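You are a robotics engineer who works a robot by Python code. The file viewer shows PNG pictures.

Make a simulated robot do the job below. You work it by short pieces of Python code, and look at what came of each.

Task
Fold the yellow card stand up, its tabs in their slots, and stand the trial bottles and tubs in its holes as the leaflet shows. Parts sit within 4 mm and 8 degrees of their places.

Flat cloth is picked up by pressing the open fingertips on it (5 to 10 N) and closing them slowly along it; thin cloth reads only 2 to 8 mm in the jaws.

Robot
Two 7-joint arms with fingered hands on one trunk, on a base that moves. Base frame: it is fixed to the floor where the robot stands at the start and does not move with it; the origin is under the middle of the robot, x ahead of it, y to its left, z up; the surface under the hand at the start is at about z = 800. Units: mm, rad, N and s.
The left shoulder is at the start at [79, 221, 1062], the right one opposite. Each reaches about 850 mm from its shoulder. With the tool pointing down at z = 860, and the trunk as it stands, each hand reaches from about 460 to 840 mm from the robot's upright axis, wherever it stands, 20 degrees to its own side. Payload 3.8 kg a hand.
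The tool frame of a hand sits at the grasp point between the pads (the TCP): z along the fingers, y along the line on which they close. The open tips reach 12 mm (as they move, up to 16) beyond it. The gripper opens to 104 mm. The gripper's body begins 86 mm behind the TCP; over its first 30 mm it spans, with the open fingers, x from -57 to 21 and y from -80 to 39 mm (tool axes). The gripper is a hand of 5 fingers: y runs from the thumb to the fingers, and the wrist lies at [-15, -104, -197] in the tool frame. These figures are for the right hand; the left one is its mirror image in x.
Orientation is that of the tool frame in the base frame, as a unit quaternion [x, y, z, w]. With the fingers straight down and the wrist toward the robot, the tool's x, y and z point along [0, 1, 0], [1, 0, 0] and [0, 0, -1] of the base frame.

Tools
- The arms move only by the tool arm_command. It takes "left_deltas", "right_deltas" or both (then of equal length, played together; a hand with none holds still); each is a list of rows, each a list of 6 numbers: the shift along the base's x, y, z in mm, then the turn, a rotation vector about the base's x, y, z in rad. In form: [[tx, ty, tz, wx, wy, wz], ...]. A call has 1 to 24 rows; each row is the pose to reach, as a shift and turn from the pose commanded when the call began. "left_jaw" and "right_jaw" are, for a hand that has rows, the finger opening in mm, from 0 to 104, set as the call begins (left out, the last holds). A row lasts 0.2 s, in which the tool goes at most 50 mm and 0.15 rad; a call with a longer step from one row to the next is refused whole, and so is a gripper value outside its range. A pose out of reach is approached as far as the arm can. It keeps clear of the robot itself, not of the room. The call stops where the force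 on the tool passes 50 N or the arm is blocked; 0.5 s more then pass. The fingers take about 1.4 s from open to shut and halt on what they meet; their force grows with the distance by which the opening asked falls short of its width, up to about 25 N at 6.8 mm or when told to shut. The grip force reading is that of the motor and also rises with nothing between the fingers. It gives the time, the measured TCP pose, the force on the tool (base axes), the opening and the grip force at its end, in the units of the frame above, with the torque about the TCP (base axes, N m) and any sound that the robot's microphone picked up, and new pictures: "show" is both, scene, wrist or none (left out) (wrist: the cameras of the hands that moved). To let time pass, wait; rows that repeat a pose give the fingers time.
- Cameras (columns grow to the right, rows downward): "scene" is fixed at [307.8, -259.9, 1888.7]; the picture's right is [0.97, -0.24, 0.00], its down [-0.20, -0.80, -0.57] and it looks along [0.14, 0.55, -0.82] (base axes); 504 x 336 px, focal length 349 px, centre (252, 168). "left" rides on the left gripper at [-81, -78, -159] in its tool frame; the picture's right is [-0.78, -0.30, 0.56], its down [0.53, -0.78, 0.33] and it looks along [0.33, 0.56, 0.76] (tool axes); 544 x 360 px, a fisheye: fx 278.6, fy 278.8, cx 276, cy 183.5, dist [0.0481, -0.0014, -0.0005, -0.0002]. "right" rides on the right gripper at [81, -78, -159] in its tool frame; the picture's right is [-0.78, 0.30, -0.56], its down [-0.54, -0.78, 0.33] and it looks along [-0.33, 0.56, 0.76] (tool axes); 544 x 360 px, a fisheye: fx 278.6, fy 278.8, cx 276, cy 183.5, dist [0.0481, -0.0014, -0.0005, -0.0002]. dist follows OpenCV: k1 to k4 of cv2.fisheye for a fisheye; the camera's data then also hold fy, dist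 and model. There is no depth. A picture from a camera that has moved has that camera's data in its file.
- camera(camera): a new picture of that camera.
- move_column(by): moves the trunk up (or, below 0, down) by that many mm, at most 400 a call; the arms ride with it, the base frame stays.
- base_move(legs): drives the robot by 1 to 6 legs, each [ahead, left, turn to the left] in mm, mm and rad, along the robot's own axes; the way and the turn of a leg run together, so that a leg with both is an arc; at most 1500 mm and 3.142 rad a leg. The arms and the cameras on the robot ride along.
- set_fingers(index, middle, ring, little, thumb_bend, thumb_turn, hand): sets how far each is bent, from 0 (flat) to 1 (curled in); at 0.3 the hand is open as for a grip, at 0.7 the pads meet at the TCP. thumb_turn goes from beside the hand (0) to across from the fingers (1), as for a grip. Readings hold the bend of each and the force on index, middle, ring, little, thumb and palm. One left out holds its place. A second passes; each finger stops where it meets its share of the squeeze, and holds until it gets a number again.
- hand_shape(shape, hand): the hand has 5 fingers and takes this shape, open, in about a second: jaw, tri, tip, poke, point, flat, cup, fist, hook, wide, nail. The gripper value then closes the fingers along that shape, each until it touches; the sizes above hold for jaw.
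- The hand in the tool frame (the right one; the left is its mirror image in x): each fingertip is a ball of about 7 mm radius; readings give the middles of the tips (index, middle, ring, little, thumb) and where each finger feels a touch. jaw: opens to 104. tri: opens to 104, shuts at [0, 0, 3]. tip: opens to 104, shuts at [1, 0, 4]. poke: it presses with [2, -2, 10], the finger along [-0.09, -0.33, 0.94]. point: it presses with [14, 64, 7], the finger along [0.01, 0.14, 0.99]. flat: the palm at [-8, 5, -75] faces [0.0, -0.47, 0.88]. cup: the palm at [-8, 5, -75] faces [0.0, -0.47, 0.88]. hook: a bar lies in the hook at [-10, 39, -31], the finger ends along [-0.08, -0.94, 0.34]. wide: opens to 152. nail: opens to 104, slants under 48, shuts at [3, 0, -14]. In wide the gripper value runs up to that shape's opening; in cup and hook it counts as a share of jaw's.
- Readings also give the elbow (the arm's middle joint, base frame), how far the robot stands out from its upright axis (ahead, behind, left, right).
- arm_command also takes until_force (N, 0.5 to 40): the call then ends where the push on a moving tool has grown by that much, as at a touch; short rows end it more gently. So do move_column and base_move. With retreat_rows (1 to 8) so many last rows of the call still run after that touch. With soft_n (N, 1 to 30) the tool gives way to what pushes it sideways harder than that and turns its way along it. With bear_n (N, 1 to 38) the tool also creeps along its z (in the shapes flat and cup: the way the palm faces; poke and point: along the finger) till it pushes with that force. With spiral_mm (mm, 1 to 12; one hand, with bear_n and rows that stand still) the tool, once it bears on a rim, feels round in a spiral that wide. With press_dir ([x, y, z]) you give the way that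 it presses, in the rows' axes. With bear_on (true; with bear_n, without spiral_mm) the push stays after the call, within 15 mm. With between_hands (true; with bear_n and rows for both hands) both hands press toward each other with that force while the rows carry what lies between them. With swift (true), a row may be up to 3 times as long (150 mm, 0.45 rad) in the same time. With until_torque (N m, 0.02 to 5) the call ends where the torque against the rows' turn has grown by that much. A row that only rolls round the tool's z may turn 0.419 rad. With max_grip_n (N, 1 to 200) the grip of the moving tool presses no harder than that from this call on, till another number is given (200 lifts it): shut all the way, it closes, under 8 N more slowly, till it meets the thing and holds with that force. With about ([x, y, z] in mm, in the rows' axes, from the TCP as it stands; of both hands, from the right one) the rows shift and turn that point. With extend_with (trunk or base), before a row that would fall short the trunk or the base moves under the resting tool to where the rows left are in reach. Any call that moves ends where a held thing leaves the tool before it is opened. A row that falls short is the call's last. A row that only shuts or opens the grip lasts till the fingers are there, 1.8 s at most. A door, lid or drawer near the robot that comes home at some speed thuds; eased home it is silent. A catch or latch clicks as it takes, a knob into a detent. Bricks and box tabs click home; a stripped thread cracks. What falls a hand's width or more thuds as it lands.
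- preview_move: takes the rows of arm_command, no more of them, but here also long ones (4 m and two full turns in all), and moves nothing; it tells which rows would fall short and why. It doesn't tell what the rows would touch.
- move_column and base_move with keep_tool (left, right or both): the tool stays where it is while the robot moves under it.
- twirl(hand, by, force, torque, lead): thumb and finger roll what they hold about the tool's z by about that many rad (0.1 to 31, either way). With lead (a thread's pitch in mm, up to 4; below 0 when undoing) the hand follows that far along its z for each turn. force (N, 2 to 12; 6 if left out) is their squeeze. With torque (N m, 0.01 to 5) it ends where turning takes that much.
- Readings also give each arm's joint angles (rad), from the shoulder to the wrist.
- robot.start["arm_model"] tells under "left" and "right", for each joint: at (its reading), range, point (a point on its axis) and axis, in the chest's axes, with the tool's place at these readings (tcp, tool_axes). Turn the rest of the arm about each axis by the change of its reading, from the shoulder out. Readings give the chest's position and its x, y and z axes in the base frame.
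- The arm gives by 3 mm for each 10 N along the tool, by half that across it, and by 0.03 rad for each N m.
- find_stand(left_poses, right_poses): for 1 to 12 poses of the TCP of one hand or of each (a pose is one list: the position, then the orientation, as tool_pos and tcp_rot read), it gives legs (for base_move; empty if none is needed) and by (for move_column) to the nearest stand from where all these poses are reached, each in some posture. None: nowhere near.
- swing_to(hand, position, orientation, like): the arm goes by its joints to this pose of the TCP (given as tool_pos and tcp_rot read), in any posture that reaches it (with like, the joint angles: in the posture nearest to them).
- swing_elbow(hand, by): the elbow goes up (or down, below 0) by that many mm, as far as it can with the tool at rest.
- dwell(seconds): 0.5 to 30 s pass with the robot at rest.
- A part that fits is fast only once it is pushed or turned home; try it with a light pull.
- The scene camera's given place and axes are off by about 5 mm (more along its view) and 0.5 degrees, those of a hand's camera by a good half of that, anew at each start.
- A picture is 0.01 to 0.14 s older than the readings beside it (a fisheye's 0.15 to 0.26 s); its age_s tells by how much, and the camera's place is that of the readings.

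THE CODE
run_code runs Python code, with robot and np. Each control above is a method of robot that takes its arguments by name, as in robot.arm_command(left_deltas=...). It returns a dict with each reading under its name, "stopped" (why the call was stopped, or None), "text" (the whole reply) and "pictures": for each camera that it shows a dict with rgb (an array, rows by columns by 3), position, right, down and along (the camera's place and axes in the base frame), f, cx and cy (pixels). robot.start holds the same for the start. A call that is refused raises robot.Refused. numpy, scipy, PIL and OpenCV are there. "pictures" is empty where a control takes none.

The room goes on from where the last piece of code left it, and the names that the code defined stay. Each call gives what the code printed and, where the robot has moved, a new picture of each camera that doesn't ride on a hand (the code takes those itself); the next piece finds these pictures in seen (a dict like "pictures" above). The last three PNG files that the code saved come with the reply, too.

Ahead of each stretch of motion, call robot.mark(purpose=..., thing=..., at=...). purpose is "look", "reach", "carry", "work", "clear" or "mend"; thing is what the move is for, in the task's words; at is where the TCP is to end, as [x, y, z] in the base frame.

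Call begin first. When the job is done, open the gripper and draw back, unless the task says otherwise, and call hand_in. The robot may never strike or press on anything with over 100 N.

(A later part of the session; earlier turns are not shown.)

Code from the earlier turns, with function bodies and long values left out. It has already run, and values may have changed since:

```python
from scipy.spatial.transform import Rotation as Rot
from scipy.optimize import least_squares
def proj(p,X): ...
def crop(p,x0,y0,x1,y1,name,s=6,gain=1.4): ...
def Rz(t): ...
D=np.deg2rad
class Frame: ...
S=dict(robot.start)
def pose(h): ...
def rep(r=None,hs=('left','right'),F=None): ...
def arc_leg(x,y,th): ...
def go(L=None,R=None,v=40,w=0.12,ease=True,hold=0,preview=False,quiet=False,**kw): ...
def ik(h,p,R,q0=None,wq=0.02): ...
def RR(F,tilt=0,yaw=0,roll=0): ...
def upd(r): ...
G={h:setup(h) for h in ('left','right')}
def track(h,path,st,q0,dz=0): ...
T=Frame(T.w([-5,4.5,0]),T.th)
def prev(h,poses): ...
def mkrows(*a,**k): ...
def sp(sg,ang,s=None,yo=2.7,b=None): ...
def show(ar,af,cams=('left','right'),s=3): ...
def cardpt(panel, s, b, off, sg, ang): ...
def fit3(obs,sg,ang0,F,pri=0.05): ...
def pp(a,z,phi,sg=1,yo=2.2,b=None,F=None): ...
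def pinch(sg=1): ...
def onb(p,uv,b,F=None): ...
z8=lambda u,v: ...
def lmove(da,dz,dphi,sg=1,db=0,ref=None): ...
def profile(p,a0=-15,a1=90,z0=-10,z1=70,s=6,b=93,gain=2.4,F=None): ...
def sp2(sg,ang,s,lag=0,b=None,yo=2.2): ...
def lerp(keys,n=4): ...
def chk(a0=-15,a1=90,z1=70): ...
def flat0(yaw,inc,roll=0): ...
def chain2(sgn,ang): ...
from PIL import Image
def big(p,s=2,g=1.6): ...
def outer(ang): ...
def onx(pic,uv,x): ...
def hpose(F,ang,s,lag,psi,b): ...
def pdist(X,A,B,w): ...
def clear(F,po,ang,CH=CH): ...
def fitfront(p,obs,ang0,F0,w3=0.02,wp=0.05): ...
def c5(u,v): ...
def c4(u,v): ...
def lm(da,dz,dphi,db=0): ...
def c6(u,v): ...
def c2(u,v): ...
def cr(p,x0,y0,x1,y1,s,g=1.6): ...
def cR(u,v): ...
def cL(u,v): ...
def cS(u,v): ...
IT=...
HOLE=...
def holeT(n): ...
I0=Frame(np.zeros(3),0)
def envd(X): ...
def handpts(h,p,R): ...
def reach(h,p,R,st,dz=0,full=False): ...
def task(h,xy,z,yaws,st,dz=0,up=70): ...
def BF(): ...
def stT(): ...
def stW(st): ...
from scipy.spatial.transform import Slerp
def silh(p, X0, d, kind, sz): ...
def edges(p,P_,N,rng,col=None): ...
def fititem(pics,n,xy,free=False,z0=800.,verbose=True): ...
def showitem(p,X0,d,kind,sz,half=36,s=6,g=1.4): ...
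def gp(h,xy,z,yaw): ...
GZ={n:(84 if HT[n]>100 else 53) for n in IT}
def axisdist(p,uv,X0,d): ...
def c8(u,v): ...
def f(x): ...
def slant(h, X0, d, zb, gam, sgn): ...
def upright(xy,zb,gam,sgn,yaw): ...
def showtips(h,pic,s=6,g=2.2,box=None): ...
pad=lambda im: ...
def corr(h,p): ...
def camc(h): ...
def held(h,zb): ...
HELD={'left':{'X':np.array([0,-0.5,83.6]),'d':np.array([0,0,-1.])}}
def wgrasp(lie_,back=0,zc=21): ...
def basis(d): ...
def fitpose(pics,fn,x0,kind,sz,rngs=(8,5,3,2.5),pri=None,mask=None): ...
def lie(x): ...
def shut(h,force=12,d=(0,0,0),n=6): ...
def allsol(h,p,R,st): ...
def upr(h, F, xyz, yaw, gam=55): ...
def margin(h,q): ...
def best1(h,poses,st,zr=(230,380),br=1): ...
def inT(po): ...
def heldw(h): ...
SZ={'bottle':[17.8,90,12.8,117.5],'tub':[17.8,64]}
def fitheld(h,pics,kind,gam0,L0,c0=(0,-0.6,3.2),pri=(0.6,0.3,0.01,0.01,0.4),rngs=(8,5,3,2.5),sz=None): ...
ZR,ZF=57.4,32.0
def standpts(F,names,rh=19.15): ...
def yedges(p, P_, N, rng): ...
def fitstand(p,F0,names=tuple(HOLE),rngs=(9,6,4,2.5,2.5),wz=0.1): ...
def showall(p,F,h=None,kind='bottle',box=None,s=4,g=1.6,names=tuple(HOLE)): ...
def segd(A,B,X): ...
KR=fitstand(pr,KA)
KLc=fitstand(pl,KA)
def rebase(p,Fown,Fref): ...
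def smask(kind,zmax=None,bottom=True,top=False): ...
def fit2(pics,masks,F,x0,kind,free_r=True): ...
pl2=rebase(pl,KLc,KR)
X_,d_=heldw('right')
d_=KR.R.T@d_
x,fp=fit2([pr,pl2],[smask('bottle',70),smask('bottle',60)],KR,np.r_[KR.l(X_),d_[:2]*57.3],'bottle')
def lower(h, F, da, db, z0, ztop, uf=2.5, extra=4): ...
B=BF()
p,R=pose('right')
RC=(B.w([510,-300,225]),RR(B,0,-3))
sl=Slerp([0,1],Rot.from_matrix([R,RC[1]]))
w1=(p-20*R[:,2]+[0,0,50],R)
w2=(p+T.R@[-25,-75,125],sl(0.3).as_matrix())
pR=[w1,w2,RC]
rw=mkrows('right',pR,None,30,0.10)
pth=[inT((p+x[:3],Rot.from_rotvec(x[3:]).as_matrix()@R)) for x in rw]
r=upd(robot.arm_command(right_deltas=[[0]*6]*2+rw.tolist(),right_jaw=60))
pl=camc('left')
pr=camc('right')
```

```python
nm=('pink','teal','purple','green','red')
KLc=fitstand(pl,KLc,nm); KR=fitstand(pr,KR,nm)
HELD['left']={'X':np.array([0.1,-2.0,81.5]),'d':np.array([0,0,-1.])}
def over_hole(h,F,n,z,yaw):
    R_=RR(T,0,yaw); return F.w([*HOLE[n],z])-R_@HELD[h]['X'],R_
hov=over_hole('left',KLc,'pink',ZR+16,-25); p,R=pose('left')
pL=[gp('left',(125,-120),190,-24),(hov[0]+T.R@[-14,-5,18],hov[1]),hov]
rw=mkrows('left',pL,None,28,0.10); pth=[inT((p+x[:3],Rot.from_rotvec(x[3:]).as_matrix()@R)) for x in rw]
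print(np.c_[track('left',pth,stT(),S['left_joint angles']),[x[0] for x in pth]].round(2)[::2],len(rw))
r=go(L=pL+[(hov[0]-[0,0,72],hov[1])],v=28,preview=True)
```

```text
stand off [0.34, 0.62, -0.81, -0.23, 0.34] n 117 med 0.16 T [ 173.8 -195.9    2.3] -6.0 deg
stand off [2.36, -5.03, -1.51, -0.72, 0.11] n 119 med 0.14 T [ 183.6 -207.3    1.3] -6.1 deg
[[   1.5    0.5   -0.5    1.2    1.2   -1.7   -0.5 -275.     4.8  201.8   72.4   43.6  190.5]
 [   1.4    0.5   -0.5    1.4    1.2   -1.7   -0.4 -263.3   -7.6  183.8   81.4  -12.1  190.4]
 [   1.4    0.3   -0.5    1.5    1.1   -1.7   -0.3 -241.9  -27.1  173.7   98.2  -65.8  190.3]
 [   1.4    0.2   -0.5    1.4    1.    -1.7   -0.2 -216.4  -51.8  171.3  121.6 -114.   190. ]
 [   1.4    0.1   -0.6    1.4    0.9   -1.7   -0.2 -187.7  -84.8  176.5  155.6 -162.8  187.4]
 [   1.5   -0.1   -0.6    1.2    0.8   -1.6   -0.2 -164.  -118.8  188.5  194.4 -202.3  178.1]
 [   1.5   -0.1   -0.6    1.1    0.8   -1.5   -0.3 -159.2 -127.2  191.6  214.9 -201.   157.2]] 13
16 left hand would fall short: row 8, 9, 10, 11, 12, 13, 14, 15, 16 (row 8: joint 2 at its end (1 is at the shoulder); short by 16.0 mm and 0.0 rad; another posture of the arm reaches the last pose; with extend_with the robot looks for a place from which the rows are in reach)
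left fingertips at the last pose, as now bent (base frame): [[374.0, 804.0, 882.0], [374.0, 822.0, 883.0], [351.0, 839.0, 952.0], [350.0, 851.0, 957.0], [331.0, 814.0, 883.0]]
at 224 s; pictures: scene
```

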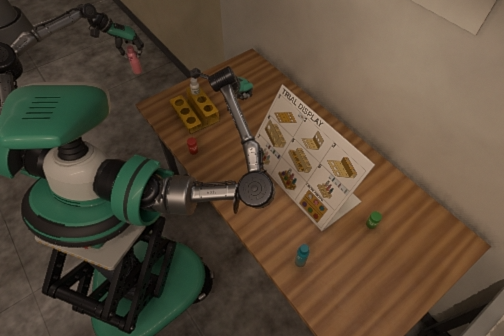

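```python
def bestL(poses,st,zr=(280,470),full=False):
    out=[]; g=G['left']
    for p_,R_ in poses:
        a=allsol('left',p_,R_,st)
        if a is None: return (-9,)
        Q_,el,_=a; Q_=Q_.copy(); wrap=lambda x:(x+np.pi)%(2*np.pi)-np.pi
        Q_[:,0]=wrap(Q_[:,0]-np.pi); Q_[:,1]=np.pi-Q_[:,1]; Q_[:,2]=wrap(Q_[:,2]+np.pi)
        m=np.minimum(Q_-g['lo'],g['hi']-Q_).min(1); ok=(Q_[:,5]<-0.2)&(el[:,2]>zr[0])&(el[:,2]<zr[1])
        Wp=p_+R_@g['wt']; X=el[:,None]+(Wp-el)[:,None]*np.linspace(0,1,6)[None,:,None]; cl=(envd(X)-50).min(1); Hp,r_=handpts('left',p_,R_); ch=(envd(Hp)-r_)[:7].min()
        sc=np.where(ok,np.minimum(m,np.minimum(cl,1.5*ch)/100),-9); i=sc.argmax(); out.append((round(float(sc[i]),2),int(el[i,2]))+((Q_[i].round(1).tolist(),int(ch),int(cl[i])) if full else ()))
    return min(out)
print(bestL([inT(pose('left'))],stT(),full=True),S['left_joint angles'])
for st in ((-350,-480,20),(-335,-490,10),(-320,-495,0),(-310,-505,-10),(-330,-420,10),(-300,-420,15)):
    print(st,'pink',[(y,bestL([(np.r_[holeT('pink'),z],RR(I0,0,y)) for z in (85,160)],st)) for y in (-40,-25,-10)])
    print('     purple',[(y,bestL([(np.r_[holeT('purple'),z],RR(I0,0,y)) for z in (55,110)],st)) for y in (-40,-25,-10)],'red',[(y,bestL([(np.r_[holeT('red'),z],RR(I0,0,y)) for z in (55,110)],st)) for y in (-40,-25,-10)])
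for st in ((-300,-520,-35),(-270,-520,-35),(-265,-560,-32)):
    print(st,'purple pick',[(y,bestL([(np.r_[IT['purple'],z],RR(I0,0,y)) for z in (53,120)],st,full=True)) for y in (-90,-75,-60)])
```

```text
(0.19, 341, [-0.9, 2.4, 1.3, 1.2, 2.2, -1.1, -0.6], 217, 347) [-0.778, 2.426, 1.021, 1.206, 2.4, -1.042, -0.688]
(-350, -480, 20) pink [(-40, (0.02, 321)), (-25, (0.05, 323)), (-10, (0.05, 324))]
     purple [(-40, (0.26, 345)), (-25, (0.29, 349)), (-10, (0.29, 351))] red [(-40, (0.15, 341)), (-25, (0.16, 342)), (-10, (0.14, 341))]
(-335, -490, 10) pink [(-40, (0.33, 341)), (-25, (0.35, 343)), (-10, (0.34, 343))]
     purple [(-40, (0.57, 346)), (-25, (0.53, 324)), (-10, (0.44, 324))] red [(-40, (0.43, 338)), (-25, (0.35, 338)), (-10, (0.29, 335))]
(-320, -495, 0) pink [(-40, (0.63, 339)), (-25, (0.53, 315)), (-10, (0.45, 313))]
     purple [(-40, (0.48, 292)), (-25, (0.37, 292)), (-10, (0.28, 291))] red [(-40, (0.24, 306)), (-25, (0.16, 304)), (-10, (0.1, 300))]
(-310, -505, -10) pink [(-40, (0.49, 282)), (-25, (0.39, 281)), (-10, (0.31, 305))]
     purple [(-40, (0.39, 280)), (-25, (0.29, 281)), (-10, (0.19, 280))] red [(-40, (0.12, 298)), (-25, (0.03, 297)), (-10, (-9,))]
(-330, -420, 10) pink [(-40, (0.25, 337)), (-25, (0.25, 337)), (-10, (0.23, 335))]
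     purple [(-40, (0.5, 342)), (-25, (0.41, 343)), (-10, (0.34, 315))] red [(-40, (0.32, 353)), (-25, (0.31, 352)), (-10, (0.27, 348))]
(-300, -420, 15) pink [(-40, (0.2, 333)), (-25, (0.2, 333)), (-10, (0.18, 331))]
     purple [(-40, (0.44, 339)), (-25, (0.37, 339)), (-10, (0.3, 337))] red [(-40, (0.27, 349)), (-25, (0.25, 347)), (-10, (0.21, 344))]
(-300, -520, -35) purple pick [(-90, (0.09, 314, [-1.0, 2.5, 0.1, 0.6, -2.8, -1.3, -1.7], 71, 71)), (-75, (0.19, 304, [-1.0, 2.1, 0.8, 0.9, 2.6, -1.0, -1.2], 44, 89)), (-60, (0.15, 307, [-0.9, 2.0, 1.1, 1.1, 2.1, -1.0, -0.6], 9, 87))]
(-270, -520, -35) purple pick [(-90, (0.21, 306, [-0.9, 2.1, 0.8, 0.9, 2.6, -1.2, -1.4], 71, 71)), (-75, (0.32, 319, [-0.8, 2.0, 0.7, 1.1, 2.5, -0.9, -1.1], 44, 95)), (-60, (0.15, 294, [-0.9, 1.9, 1.2, 1.3, 2.0, -1.1, -0.5], 9, 87))]
(-265, -560, -32) purple pick [(-90, (0.18, 304, [-1.0, 2.1, 0.8, 0.9, 2.6, -1.2, -1.4], 71, 71)), (-75, (0.3, 318, [-0.8, 2.0, 0.7, 1.1, 2.6, -1.0, -1.1], 44, 91)), (-60, (0.15, 294, [-0.9, 1.9, 1.2, 1.3, 2.0, -1.1, -0.6], 9, 87))]
at 224 s; pictures: none, as the robot has not moved
```

```python
Q2=(-335,-515,2)
print(bestL([inT(pose('left'))],Q2,full=True),[(y,bestL([(np.r_[holeT('pink'),z],RR(I0,0,y)) for z in (85,160)],Q2,full=True)) for y in (-35,-25)])
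robot.mark(purpose='carry',thing='pink bottle',at=over_hole('left',KLc,'pink',2.5,-30)[0].tolist())
b_,hb=stW(Q2); r=upd(robot.base_move(legs=[arc_leg(b_[0],b_[1],hb)],keep_tool='left')); rep(r); print(stT(),T.l(np.array(S['left_elbow'])))
pl=camc('left'); KLc=fitstand(pl,KLc,nm)
hov=over_hole('left',KLc,'pink',ZR+16,-30)
pL=[gp('left',(125,-120),190,-26),(hov[0]+T.R@[-14,-5,18],hov[1]),hov]
r=go(L=pL+[(hov[0]-[0,0,72],hov[1])],v=28,preview=True)
```

```text
(0.7, 301, [1.4, 1.8, -0.9, 1.6, 2.1, -1.3, -0.7], 217, 334) [(-35, (0.6, 335, [-0.5, 2.0, 0.7, 1.8, 2.0, -0.8, -0.2], 108, 232)), (-25, (0.62, 336, [-0.5, 1.9, 0.7, 1.9, 1.7, -0.7, 0.1], 108, 232))]
t 229.0 stopped: None | []
left pos [ 70.3  54.9 190.2] y [0.93, -0.37, -0.0] z [-0.0, -0.0, -1.0] F [-0.9 -0.7 -1.5] w 29.5 ff [6.5, 5.3, 0.0, 0.0, 10.9, 0.1] q [-0.17, 1.32, 1.02, 1.57, 1.68, -1.62, -0.55]
right pos [ 185.1 -794.1  226. ] y [1.0, -0.01, -0.0] z [-0.0, -0.01, -1.0] F [-0.7  0.3  0.7] w 60.2 ff [0.0, 0.0, 0.0, 0.2, 0.0, 0.0] q [2.17, 1.35, -1.46, 2.06, -1.74, 1.47, -2.39]
(np.float64(-330.0), np.float64(-517.0), 2.2) [-280.5    2.6  216.8]
stand off [-1.95, -0.8, -0.81, -0.1, 0.28] n 113 med 0.14 T [ 171.8 -196.5    1.5] -6.1 deg
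16 every row is in reach
left fingertips at the last pose, as now bent (base frame): [[372.0, 801.0, 881.0], [373.0, 819.0, 882.0], [351.0, 837.0, 951.0], [352.0, 849.0, 956.0], [329.0, 814.0, 882.0]]
at 229 s; pictures: scene
```

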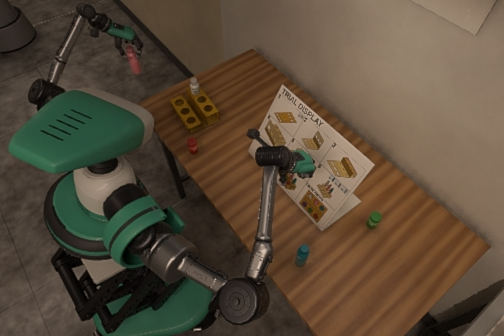

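```python
r=go(L=pL,v=26); print(T.l(np.array(S['left_elbow'])))
pl=camc('left'); KLc=fitstand(pl,KLc,nm); xl=fitheld('left',[pl],'bottle',0,79,pri=(0.6,0.3,0.3,0.3,0.8),rngs=(5,3,2.5))
print('foot in stand',KLc.l(heldw('left')[0]),KLc.R.T@heldw('left')[1])
Image.fromarray(showall(pl,KLc,'left',s=4)).save('c1.png')
```

```text
t 232.2 stopped: None | ["left joints allow a turn about the tool's z of: [1.92, -2.443]"]
left pos [ 211.8 -202.6  156. ] y [0.87, -0.5, 0.0] z [-0.0, -0.0, -1.0] F [0. 0. 0.] w 29.5 ff [6.6, 5.3, 0.0, 0.0, 11.0, 0.0] q [-0.42, 1.94, 0.76, 1.81, 1.93, -0.92, -0.1]
[-179.8  -18.8  348.4]
stand off [4.45, -1.46, 3.22, -0.04, 0.27] n 100 med 0.12 T [ 176.  -198.4    4.8] -6.1 deg
fit [-0.2 -2.6  0.8 -0.  75.1] n 35 med 0.21
base [ 0.9 -3.2 78.3] axis [-0.014, -0.001, -1.0]
foot in stand [33.4  1.6 73. ] [-0. -0.  1.]
at 232 s; pictures: scene, c1.png
```

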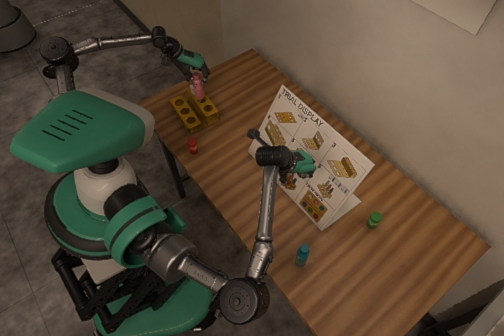

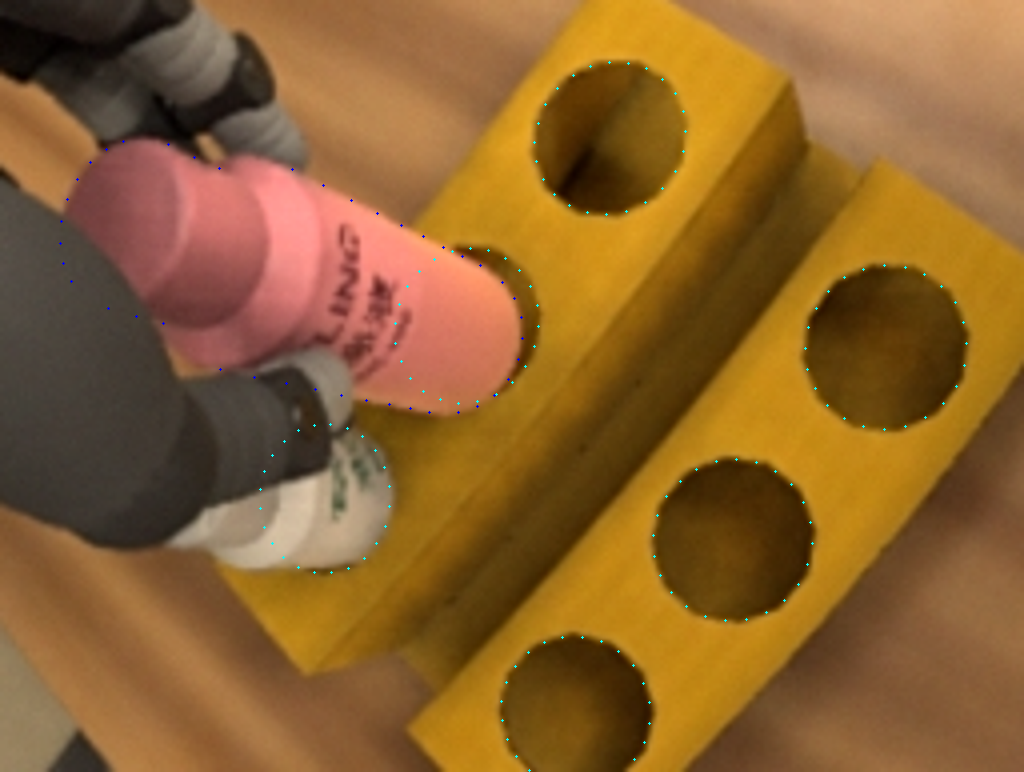

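```python
r=lower('left',KLc,6.1,-1.5,72.8,ZR)
pl=camc('left'); Image.fromarray(big(pl,2,1.5)).save('l.png')
```

```text
t 236.3 stopped: stopped in row 17 (left hand): the force on the tool changed by as much as was asked; the commanded pose now lies on the row's line, as far along as the tool got | ["left joints allow a turn about the tool's z of: [2.094, -2.618]", "stopped in row 17 (left hand): the force on the tool changed by as much as was asked; the commanded pose now lies on the row's line, as far along as the tool got"]
left pos [ 218.4 -204.5   84.9] y [0.87, -0.5, 0.0] z [0.0, -0.0, -1.0] F [-0.3 -1.4 -1.9] w 29.6 ff [6.7, 5.6, 0.0, 0.1, 11.2, 0.0] q [-0.54, 1.96, 0.69, 1.83, 1.86, -0.74, -0.09]
moved [  6.7  -1.2 -71.1] foot z 1.7 rows 17
at 236 s; pictures: scene, l.png
```

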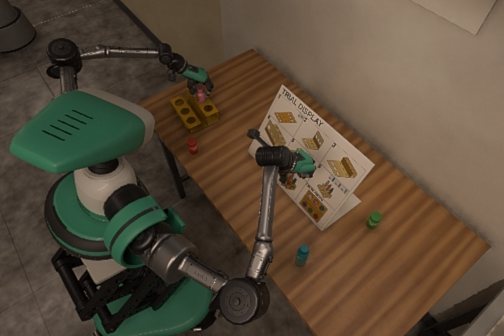

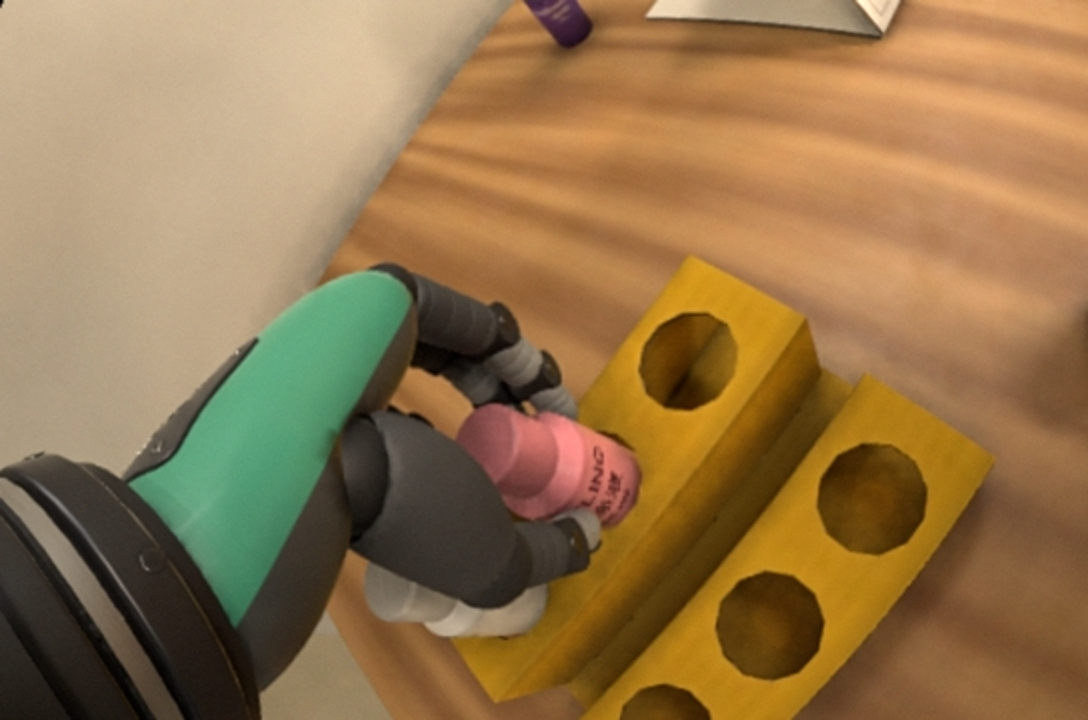

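```python
P2=(-268,-515,-35)
wl=gp('left',(305,-255),215,-52)
print(bestL([inT(wl)],stT(),zr=(200,470),full=True),bestL([inT(wl)],P2,zr=(200,470),full=True))
p,R=pose('left'); pL=[(p+[0,0,62],R),(p+T.R@[20,-12,108],Rz(D(-6))@R),wl]
rw=mkrows('left',pL,None,26,0.10); print(robot.preview_move(left_deltas=rw.tolist())['text'].split('\n')[0])
robot.mark(purpose='clear',thing='pink bottle',at=wl[0].tolist())
r=upd(robot.arm_command(left_deltas=[[0]*6]*2+rw.tolist(),left_jaw=56)); rep(r,hs=('left',)); print(r.get('heard'),T.l(np.array(S['left_elbow'])))
pl=camc('left'); Image.fromarray(big(pl,2,1.5)).save('l.png')
```

```text
(0.23, 355, [-0.9, 2.3, 1.3, 1.2, 2.2, -1.2, -0.6], 205, 310) (0.46, 249, [2.0, 2.1, -1.2, 1.9, 1.9, -1.5, -0.5], 205, 200)
every row is in reach
t 240.1 stopped: None | ["left joints allow a turn about the tool's z of: [0.349, -1.92]"]
left pos [ 303.9 -255.1  216. ] y [0.61, -0.79, 0.0] z [0.0, -0.0, -1.0] F [-0.2 -0.  -0.4] w 56.5 ff [0.1, 0.0, 0.1, 0.0, 0.0, 0.0] q [-0.74, 2.39, 1.04, 1.16, 2.41, -1.13, -0.72]
None [ -67.5 -102.3  375.5]
at 240 s; pictures: scene, l.png
```

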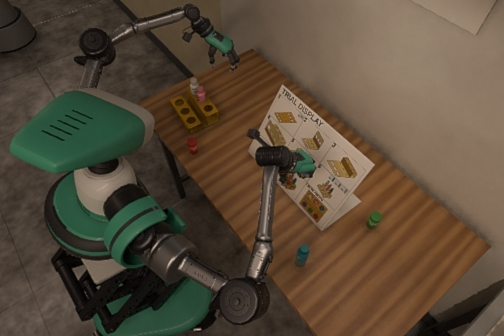

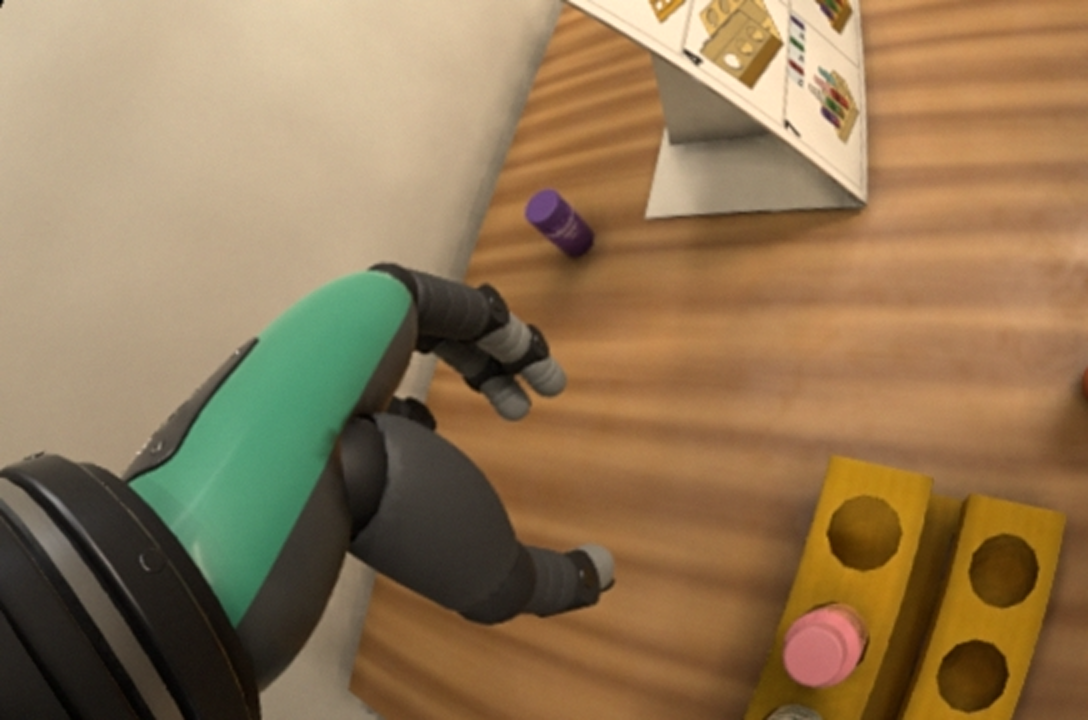

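```python
robot.mark(purpose='reach',thing='teal bottle and purple tub',at=T.w([*IT['teal'],84]).tolist())
b_,hb=stW(P2); r=upd(robot.base_move(legs=[arc_leg(b_[0],b_[1],hb)],keep_tool='left')); rep(r); print(stT(),T.l(np.array(S['left_elbow'])),T.l(np.array(S['right_elbow'])))
pl=camc('left'); pr=camc('right')
Image.fromarray(big(pr,2,1.5)).save('r.png'); Image.fromarray(big(pl,2,1.5)).save('l.png')
fititem([pl],'purple',IT['purple']); fititem([pr],'teal',IT['teal'])
```

```text
t 246.1 stopped: None | []
left pos [ 305.1 -255.   215.2] y [0.62, -0.79, -0.0] z [0.0, 0.0, -1.0] F [-0.4  0.6 -0.1] w 56.5 ff [0.1, 0.1, 0.0, 0.1, 0.0, 0.0] q [-0.12, 1.09, 1.32, 1.85, 1.57, -1.93, -0.38]
right pos [  -27.2 -1049.5   224.9] y [0.79, -0.61, 0.0] z [-0.0, -0.0, -1.0] F [-0.3  0.1  0.4] w 60.2 ff [0.0, 0.0, 0.1, 0.1, 0.0, 0.1] q [2.17, 1.35, -1.46, 2.05, -1.73, 1.47, -2.39]
(np.float64(-273.0), np.float64(-516.0), -35.4) [  52.2 -136.3  157.5] [ -425.8 -1015.2   300.6]
purple [ 493.5 -482.5] [17.8 64. ] n 34 med 0.25
teal [  96.4 -960.3] [ 17.8  90.   12.8 117.5] n 25 med 0.31
at 246 s; pictures: scene, r.png, l.png
```

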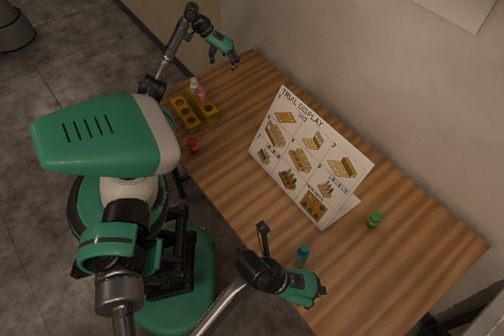

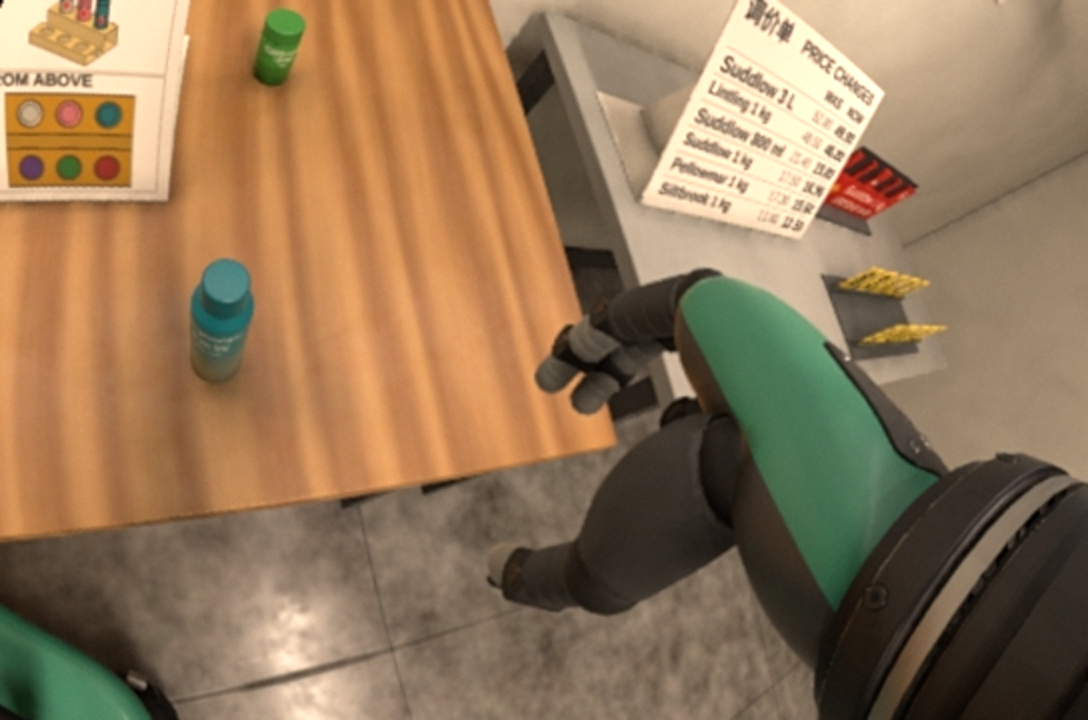

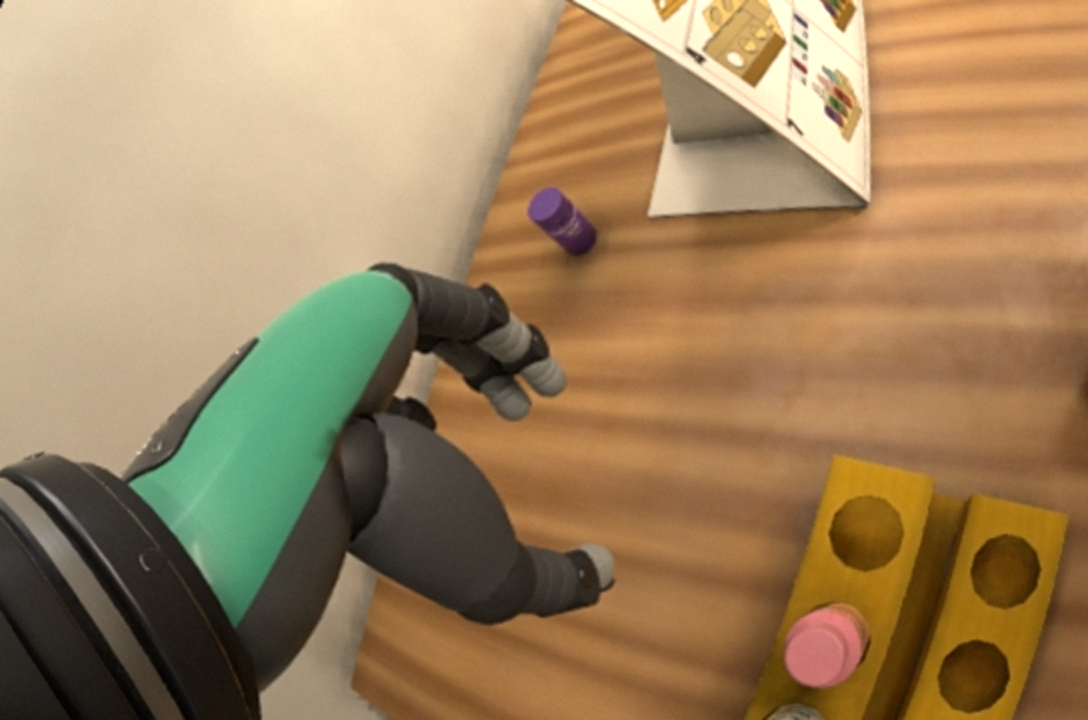

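```python
r=upd(robot.swing_elbow(hand='left',by=175)); rep(r,hs=('left',)); print(T.l(np.array(S['left_elbow'])))
IT['teal']=np.array([98.,-961.]); IT['purple']=np.array([492.5,-484.])
YT,YP=-24,-78
pR=[gp('right',IT['teal']+[-8,-6],205,YT),gp('right',IT['teal'],170,YT)]
pL=[gp('left',IT['purple']+[-12,16],160,YP),gp('left',IT['purple'],120,YP)]
def trk(h,wps,v=28,w=0.1,k=2):
    p,R=pose(h); rw=mkrows(h,wps,None,v,w); pth=[inT((p+x[:3],Rot.from_rotvec(x[3:]).as_matrix()@R)) for x in rw]
    q=np.array(S[h+'_joint angles']); o=[]
    for po in pth:
        q,e1,e2,pts=ik(h,T.w(po[0]),T.R@po[1],q0=q); o.append(np.r_[q,margin(h,q),T.l(pts[3]),po[0]])
    o=np.array(o); 
    for x in o[::-1][::k][::-1]: print('  q',x[:7].round(2).tolist(),'m %.2f'%x[7],'elb',x[8:11].round(0).tolist(),'tcp',x[11:].round(0).tolist())
trk('left',pL+[gp('left',IT['purple'],53,YP)],k=3); trk('right',pR+[gp('right',IT['teal'],84,YT)],k=3)
r=go(L=pL+[gp('left',IT['purple'],53,YP)],R=pR+[gp('right',IT['teal'],84,YT)],v=28,preview=True)
```

```text
t 248.0 stopped: None | ['left hand out of reach, approached as far as the arm can: row 1']
left pos [ 305.6 -255.9  217.6] y [0.62, -0.79, -0.0] z [0.0, 0.0, -1.0] F [0.5 0.1 0. ] w 56.5 ff [0.1, 0.1, 0.0, 0.0, 0.1, 0.1] q [-1.16, 1.06, 1.95, 1.85, 1.95, -1.52, -0.46]
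[-22.9 -87.5 250.2]
  q [-1.14, 1.1, 1.93, 1.83, 1.93, -1.52, -0.45] m 0.01 elb [-10.0, -91.0, 250.0] tcp [314.0, -266.0, 218.0]
  q [-1.14, 1.39, 1.85, 1.67, 1.89, -1.46, -0.47] m 0.01 elb [70.0, -123.0, 263.0] tcp [378.0, -342.0, 212.0]
  q [-1.14, 1.65, 1.77, 1.44, 1.9, -1.41, -0.59] m 0.01 elb [129.0, -168.0, 274.0] tcp [431.0, -406.0, 196.0]
  q [-1.14, 1.86, 1.67, 1.2, 1.97, -1.38, -0.77] m 0.01 elb [168.0, -217.0, 282.0] tcp [469.0, -454.0, 171.0]
  q [-1.14, 1.98, 1.47, 1.06, 2.1, -1.24, -0.92] m 0.01 elb [185.0, -247.0, 282.0] tcp [493.0, -484.0, 114.0]
  q [-1.14, 1.98, 1.27, 1.08, 2.24, -1.09, -1.01] m 0.01 elb [185.0, -246.0, 276.0] tcp [493.0, -484.0, 53.0]
  q [2.18, 1.22, -1.47, 2.02, -1.74, 1.46, -2.34] m 0.49 elb [-384.0, -1023.0, 307.0] tcp [14.0, -1021.0, 224.0]
  q [2.14, 1.01, -1.49, 1.94, -1.75, 1.38, -2.34] m 0.58 elb [-325.0, -1026.0, 317.0] tcp [80.0, -975.0, 212.0]
  q [2.03, 0.99, -1.56, 1.98, -1.86, 1.25, -2.29] m 0.53 elb [-315.0, -1029.0, 298.0] tcp [98.0, -961.0, 148.0]
  q [1.93, 1.01, -1.63, 2.02, -2.0, 1.15, -2.22] m 0.50 elb [-317.0, -1031.0, 277.0] tcp [98.0, -961.0, 84.0]
16 every row is in reach
left fingertips at the last pose, as now bent (base frame): [[733.0, 629.0, 848.0], [748.0, 640.0, 848.0], [737.0, 683.0, 908.0], [745.0, 690.0, 914.0], [700.0, 692.0, 849.0]]
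right fingertips at the last pose, as now bent (base frame): [[582.0, 78.0, 879.0], [582.0, 60.0, 879.0], [538.0, 44.0, 939.0], [537.0, 33.0, 945.0], [507.0, 70.0, 880.0]]
at 248 s; pictures: scene
```

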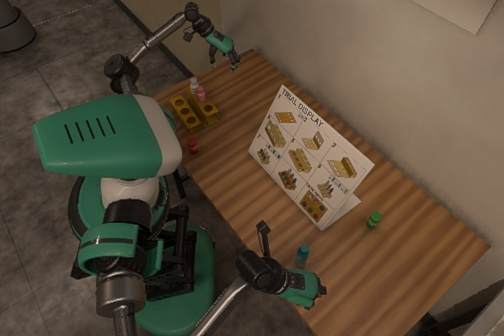

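```python
pL=[gp('left',IT['purple']+[-30,42],200,YP+6),gp('left',IT['purple']+[-4,6],150,YP)]
r=go(L=pL,R=pR,v=20,w=0.06,left_jaw=60); print(r.get('heard'),T.l(np.array(S['left_elbow'])),T.l(np.array(S['right_elbow'])))
pl=camc('left'); pr=camc('right')
xq,_=fititem([pl],'purple',IT['purple'],z0=803); xt,_=fititem([pr],'teal',IT['teal'],z0=802)
Image.fromarray(np.hstack([showitem(pl,T.w([*xq,3]),[0,0,1],'tub',SZ['tub'],60,5),showitem(pr,T.w([*xt,2]),[0,0,1],'bottle',SZ['bottle'],60,5)])).save('c1.png')
Image.fromarray(big(pl,2,1.3)).save('l.png')
```

```text
t 252.5 stopped: None | ["left joints allow a turn about the tool's z of: [0.524, -2.967]", "right joints allow a turn about the tool's z of: [2.618, -0.524]"]
left pos [ 487.7 -477.4  149.5] y [0.21, -0.98, -0.0] z [-0.0, 0.0, -1.0] F [ 0.5 -0.4  0.1] w 60.1 ff [0.0, 0.0, 0.0, 0.0, 0.0, 0.0] q [-0.92, 1.99, 1.2, 1.05, 2.22, -1.25, -0.93]
right pos [  97.6 -960.   170.9] y [0.92, -0.4, 0.0] z [0.0, -0.01, -1.0] F [ 0.4  0.4 -0.2] w 60.2 ff [0.0, 0.0, 0.1, 0.1, 0.0, 0.0] q [2.03, 0.98, -1.52, 1.96, -1.84, 1.29, -2.31]
None [ 178.9 -241.5  309.5] [ -316.4 -1024.8   307.5]
purple [ 491.5 -482.9] [17.8 64. ] n 32 med 0.25
teal [  97.6 -961.3] [ 17.8  90.   12.8 117.5] n 18 med 0.20
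at 252 s; pictures: scene, c1.png, l.png
```

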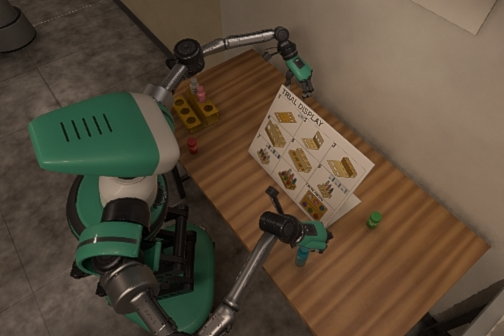

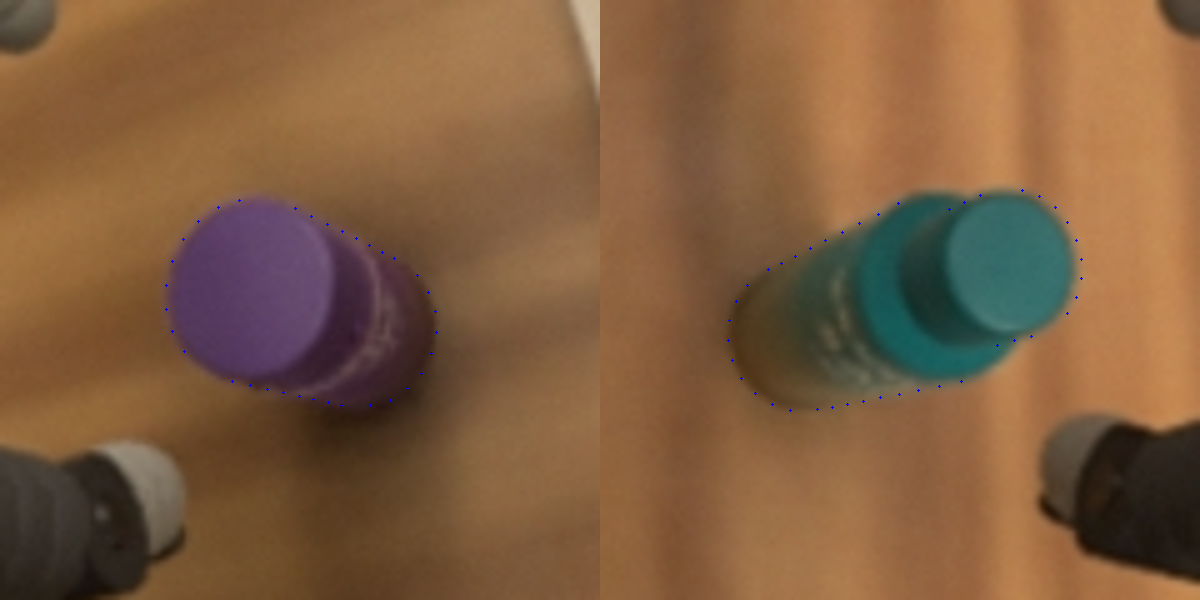

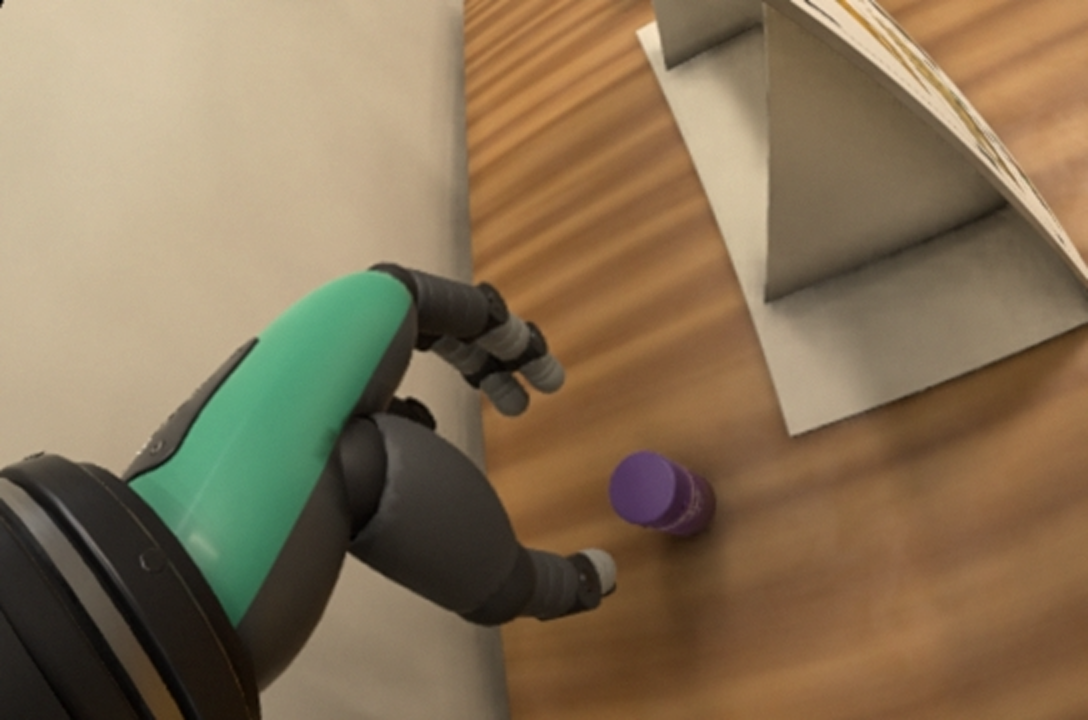

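```python
IT['purple']=np.array([492,-484.6]); IT['teal']=np.array([97.8,-961.2]); GZ.update(purple=49,green=49,red=49,teal=82)
pL=[gp('left',IT['purple'],100,YP),gp('left',IT['purple'],49,YP)]
pR=[gp('right',IT['teal'],135,YT),gp('right',IT['teal'],82,YT)]
r=go(L=pL,R=pR,v=12,w=0.06); print(r.get('heard'),T.l(np.array(S['left_elbow'])),T.l(np.array(S['right_elbow'])))
pl=camc('left'); pr=camc('right')
xq,_=fititem([pl],'purple',IT['purple'],z0=803); xt,_=fititem([pr],'teal',IT['teal'],z0=802)
Image.fromarray(np.hstack([showitem(pl,T.w([*xq,3]),[0,0,1],'tub',SZ['tub'],75,4),showitem(pr,T.w([*xt,2]),[0,0,1],'bottle',SZ['bottle'],75,4)])).save('c1.png')
```

```text
t 254.8 stopped: None | ["left joints allow a turn about the tool's z of: [0.524, -2.967]", "right joints allow a turn about the tool's z of: [5.585, -0.524]"]
left pos [ 492.2 -484.8   49.8] y [0.21, -0.98, -0.0] z [-0.0, 0.0, -1.0] F [ 0.5 -0.  -0.8] w 60.1 ff [0.0, 0.1, 0.1, 0.0, 0.0, 0.0] q [-1.02, 2.02, 1.02, 1.06, 2.39, -1.03, -1.08]
right pos [  99.1 -962.4   80.9] y [0.91, -0.41, -0.01] z [-0.0, 0.01, -1.0] F [ 0.7 -0.5  0.2] w 60.2 ff [0.0, 0.0, 0.0, 0.0, 0.0, 0.0] q [1.91, 1.01, -1.63, 2.0, -2.01, 1.14, -2.22]
None [ 185.6 -252.1  295.6] [ -318.9 -1029.6   281. ]
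purple [ 492.4 -483. ] [17.8 64. ] n 30 med 0.39
teal [  99.3 -959.5] [ 17.8  90.   12.8 117.5] n 23 med 0.28
at 255 s; pictures: scene, c1.png
```

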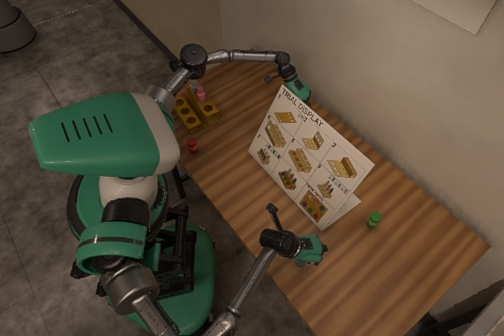

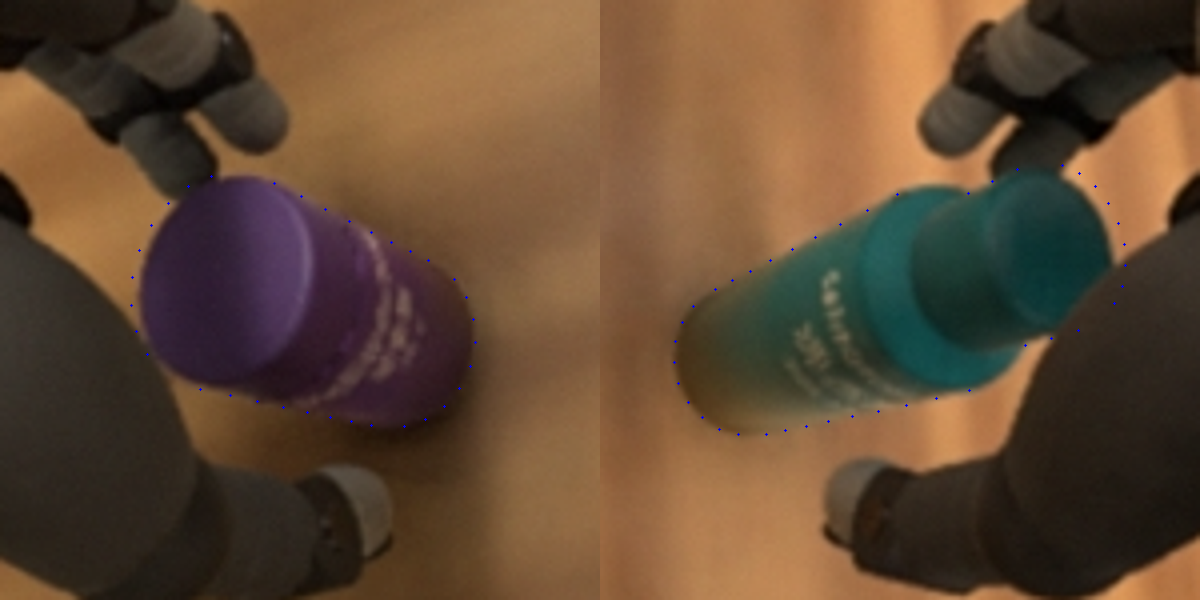

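```python
dR=(T.R@[0,2.0,0]).tolist()+[0,0,0]
r=upd(robot.arm_command(left_deltas=[[0]*6]*7,right_deltas=[dR]*7,left_jaw=0,right_jaw=0,max_grip_n=12)); rep(r)
for h in ('left','right'): print(np.round(S[h+'_fingertips'],1).tolist(),S.get(h+'_touch'))
ZP={h:pose(h)[0][2]-800 for h in ('left','right')}; print(ZP)
pl=camc('left'); pr=camc('right')
fitheld('left',[pl],'tub',0,ZP['left']-3.2-3,pri=(0.6,0.3,0.3,0.3,0.8),rngs=(5,3,2.5)); fitheld('right',[pr],'bottle',0,ZP['right']-3.2-2,pri=(0.6,0.3,0.3,0.3,0.8),rngs=(5,3,2.5))
Image.fromarray(np.hstack([showitem(pl,*heldw('left'),'tub',SZ['tub'],75,4),showitem(pr,*heldw('right'),'bottle',SZ['bottle'],75,4)])).save('c1.png')
```

```text
t 256.7 stopped: None | ["left joints allow a turn about the tool's z of: [0.524, -2.967]", "right joints allow a turn about the tool's z of: [5.585, -0.524]"]
left pos [ 492.  -484.8   50. ] y [0.21, -0.98, -0.0] z [-0.0, 0.0, -1.0] F [-1.1 -0.1  0.3] w 28.3 ff [6.0, 5.6, 0.0, 0.0, 11.2, 0.0] q [-1.02, 2.01, 1.02, 1.06, 2.39, -1.03, -1.08]
right pos [  97.7 -958.9   82.2] y [0.91, -0.41, -0.01] z [-0.0, 0.01, -1.0] F [ 0.1  0.4 -0.3] w 26.9 ff [5.5, 2.8, 0.0, 0.0, 8.3, 0.0] q [1.91, 1.0, -1.63, 2.01, -2.01, 1.14, -2.21]
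[[-9.6, 20.4, 4.5], [8.0, 20.3, 4.4], [25.1, -6.6, -60.0], [36.5, -7.2, -65.7], [0.2, -23.8, 3.2]] [[-8.8, 15.3, 4.3], [6.8, 14.6, 3.6], None, None, [0.2, -19.3, 2.7]]
[[9.3, 19.0, 4.7], [-9.8, 18.0, 4.7], [-25.0, -6.6, -59.4], [-36.3, -8.1, -64.4], [-0.7, -25.3, 3.1]] [[7.8, 15.2, 5.2], [-5.1, 13.3, 4.3], None, None, [-0.4, -19.6, 2.9]]
{'left': np.float64(50.0), 'right': np.float64(82.20000000000005)}
fit [ 0.6 -2.8  2.5  0.6 43.9] n 25 med 0.18
base [ 2.5 -3.8 47. ] axis [-0.044, 0.01, -0.999]
fit [-0.1  1.1 -1.1  1.3 76.9] n 25 med 0.19
base [-1.7 -1.3 80.1] axis [0.02, 0.023, -1.0]
at 257 s; pictures: scene, c1.png
```

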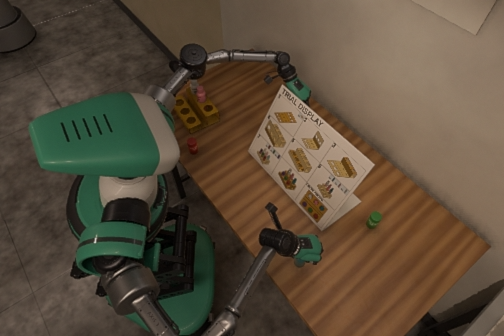

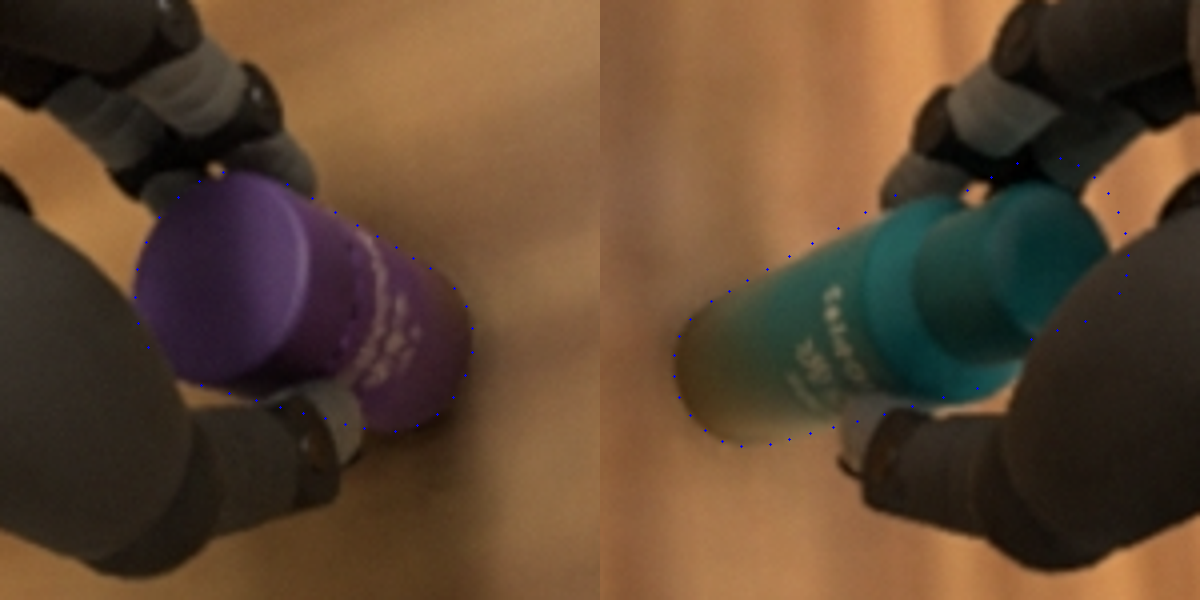

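```python
K=Frame(T.w([178,-201,0]),T.th+D(-6)); 
for st in ((-345,-450,20),(-345,-500,15),(-345,-500,20),(-340,-450,12),(-340,-400,10),(-340,-400,5),(-360,-520,22)):
    print(st,'R teal',[(y,best1('right',[(np.r_[holeT('teal'),z],RR(I0,0,y)) for z in (85,160)],st)[:2]) for y in (0,15,30)],'R green',[(y,best1('right',[(np.r_[holeT('green'),z],RR(I0,0,y)) for z in (52,110)],st)[:2]) for y in (10,25)])
    print('        L purple',[(y,bestL([(np.r_[holeT('purple'),z],RR(I0,0,y)) for z in (52,110)],st)) for y in (-35,-20)],'L red',[(y,bestL([(np.r_[holeT('red'),z],RR(I0,0,y)) for z in (52,110)],st)) for y in (-35,-20)],'L red pick',[(y,bestL([(np.r_[IT['red'],z],RR(I0,0,y)) for z in (49,120)],st)) for y in (-60,-40)])
```

```text
(-345, -450, 20) R teal [(0, (0.47, 361)), (15, (0.65, 365)), (30, (0.76, 317))] R green [(10, (0.56, 309)), (25, (0.67, 291))]
        L purple [(-35, (0.26, 346)), (-20, (0.27, 348))] L red [(-35, (0.12, 338)), (-20, (0.12, 338))] L red pick [(-60, (-0.02, 302)), (-40, (-0.02, 301))]
(-345, -500, 15) R teal [(0, (0.44, 346)), (15, (0.54, 333)), (30, (0.61, 317))] R green [(10, (0.29, 243)), (25, (0.38, 244))]
        L purple [(-35, (0.4, 356)), (-20, (0.44, 337))] L red [(-35, (0.32, 353)), (-20, (0.32, 353))] L red pick [(-60, (0.2, 342)), (-40, (0.21, 342))]
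(-345, -500, 20) R teal [(0, (0.52, 370)), (15, (0.65, 375)), (30, (0.74, 341))] R green [(10, (0.42, 263)), (25, (0.51, 245))]
        L purple [(-35, (0.3, 347)), (-20, (0.32, 350))] L red [(-35, (0.21, 344)), (-20, (0.21, 344))] L red pick [(-60, (0.09, 335)), (-40, (0.1, 335))]
(-340, -450, 12) R teal [(0, (0.53, 370)), (15, (0.63, 355)), (30, (0.71, 339))] R green [(10, (0.39, 241)), (25, (0.48, 242))]
        L purple [(-35, (0.48, 339)), (-20, (0.49, 340))] L red [(-35, (0.32, 352)), (-20, (0.31, 351))] L red pick [(-60, (0.15, 338)), (-40, (0.14, 337))]
(-340, -400, 10) R teal [(0, (0.57, 376)), (15, (0.69, 360)), (30, (0.78, 312))] R green [(10, (0.51, 285)), (25, (0.6, 266))]
        L purple [(-35, (0.45, 338)), (-20, (0.41, 338))] L red [(-35, (0.26, 348)), (-20, (0.24, 346))] L red pick [(-60, (0.05, 332)), (-40, (0.02, 330))]
(-340, -400, 5) R teal [(0, (0.53, 370)), (15, (0.63, 335)), (30, (0.69, 338))] R green [(10, (0.4, 240)), (25, (0.49, 241))]
        L purple [(-35, (0.42, 322)), (-20, (0.34, 321))] L red [(-35, (0.31, 356)), (-20, (0.26, 327))] L red pick [(-60, (0.16, 339)), (-40, (0.13, 336))]
(-360, -520, 22) R teal [(0, (0.53, 366)), (15, (0.64, 355)), (30, (0.73, 340))] R green [(10, (0.4, 246)), (25, (0.49, 292))]
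        L purple [(-35, (0.22, 338)), (-20, (0.25, 343))] L red [(-35, (0.15, 339)), (-20, (0.16, 340))] L red pick [(-60, (0.05, 333)), (-40, (0.07, 334))]
at 257 s; pictures: none, as the robot has not moved
```

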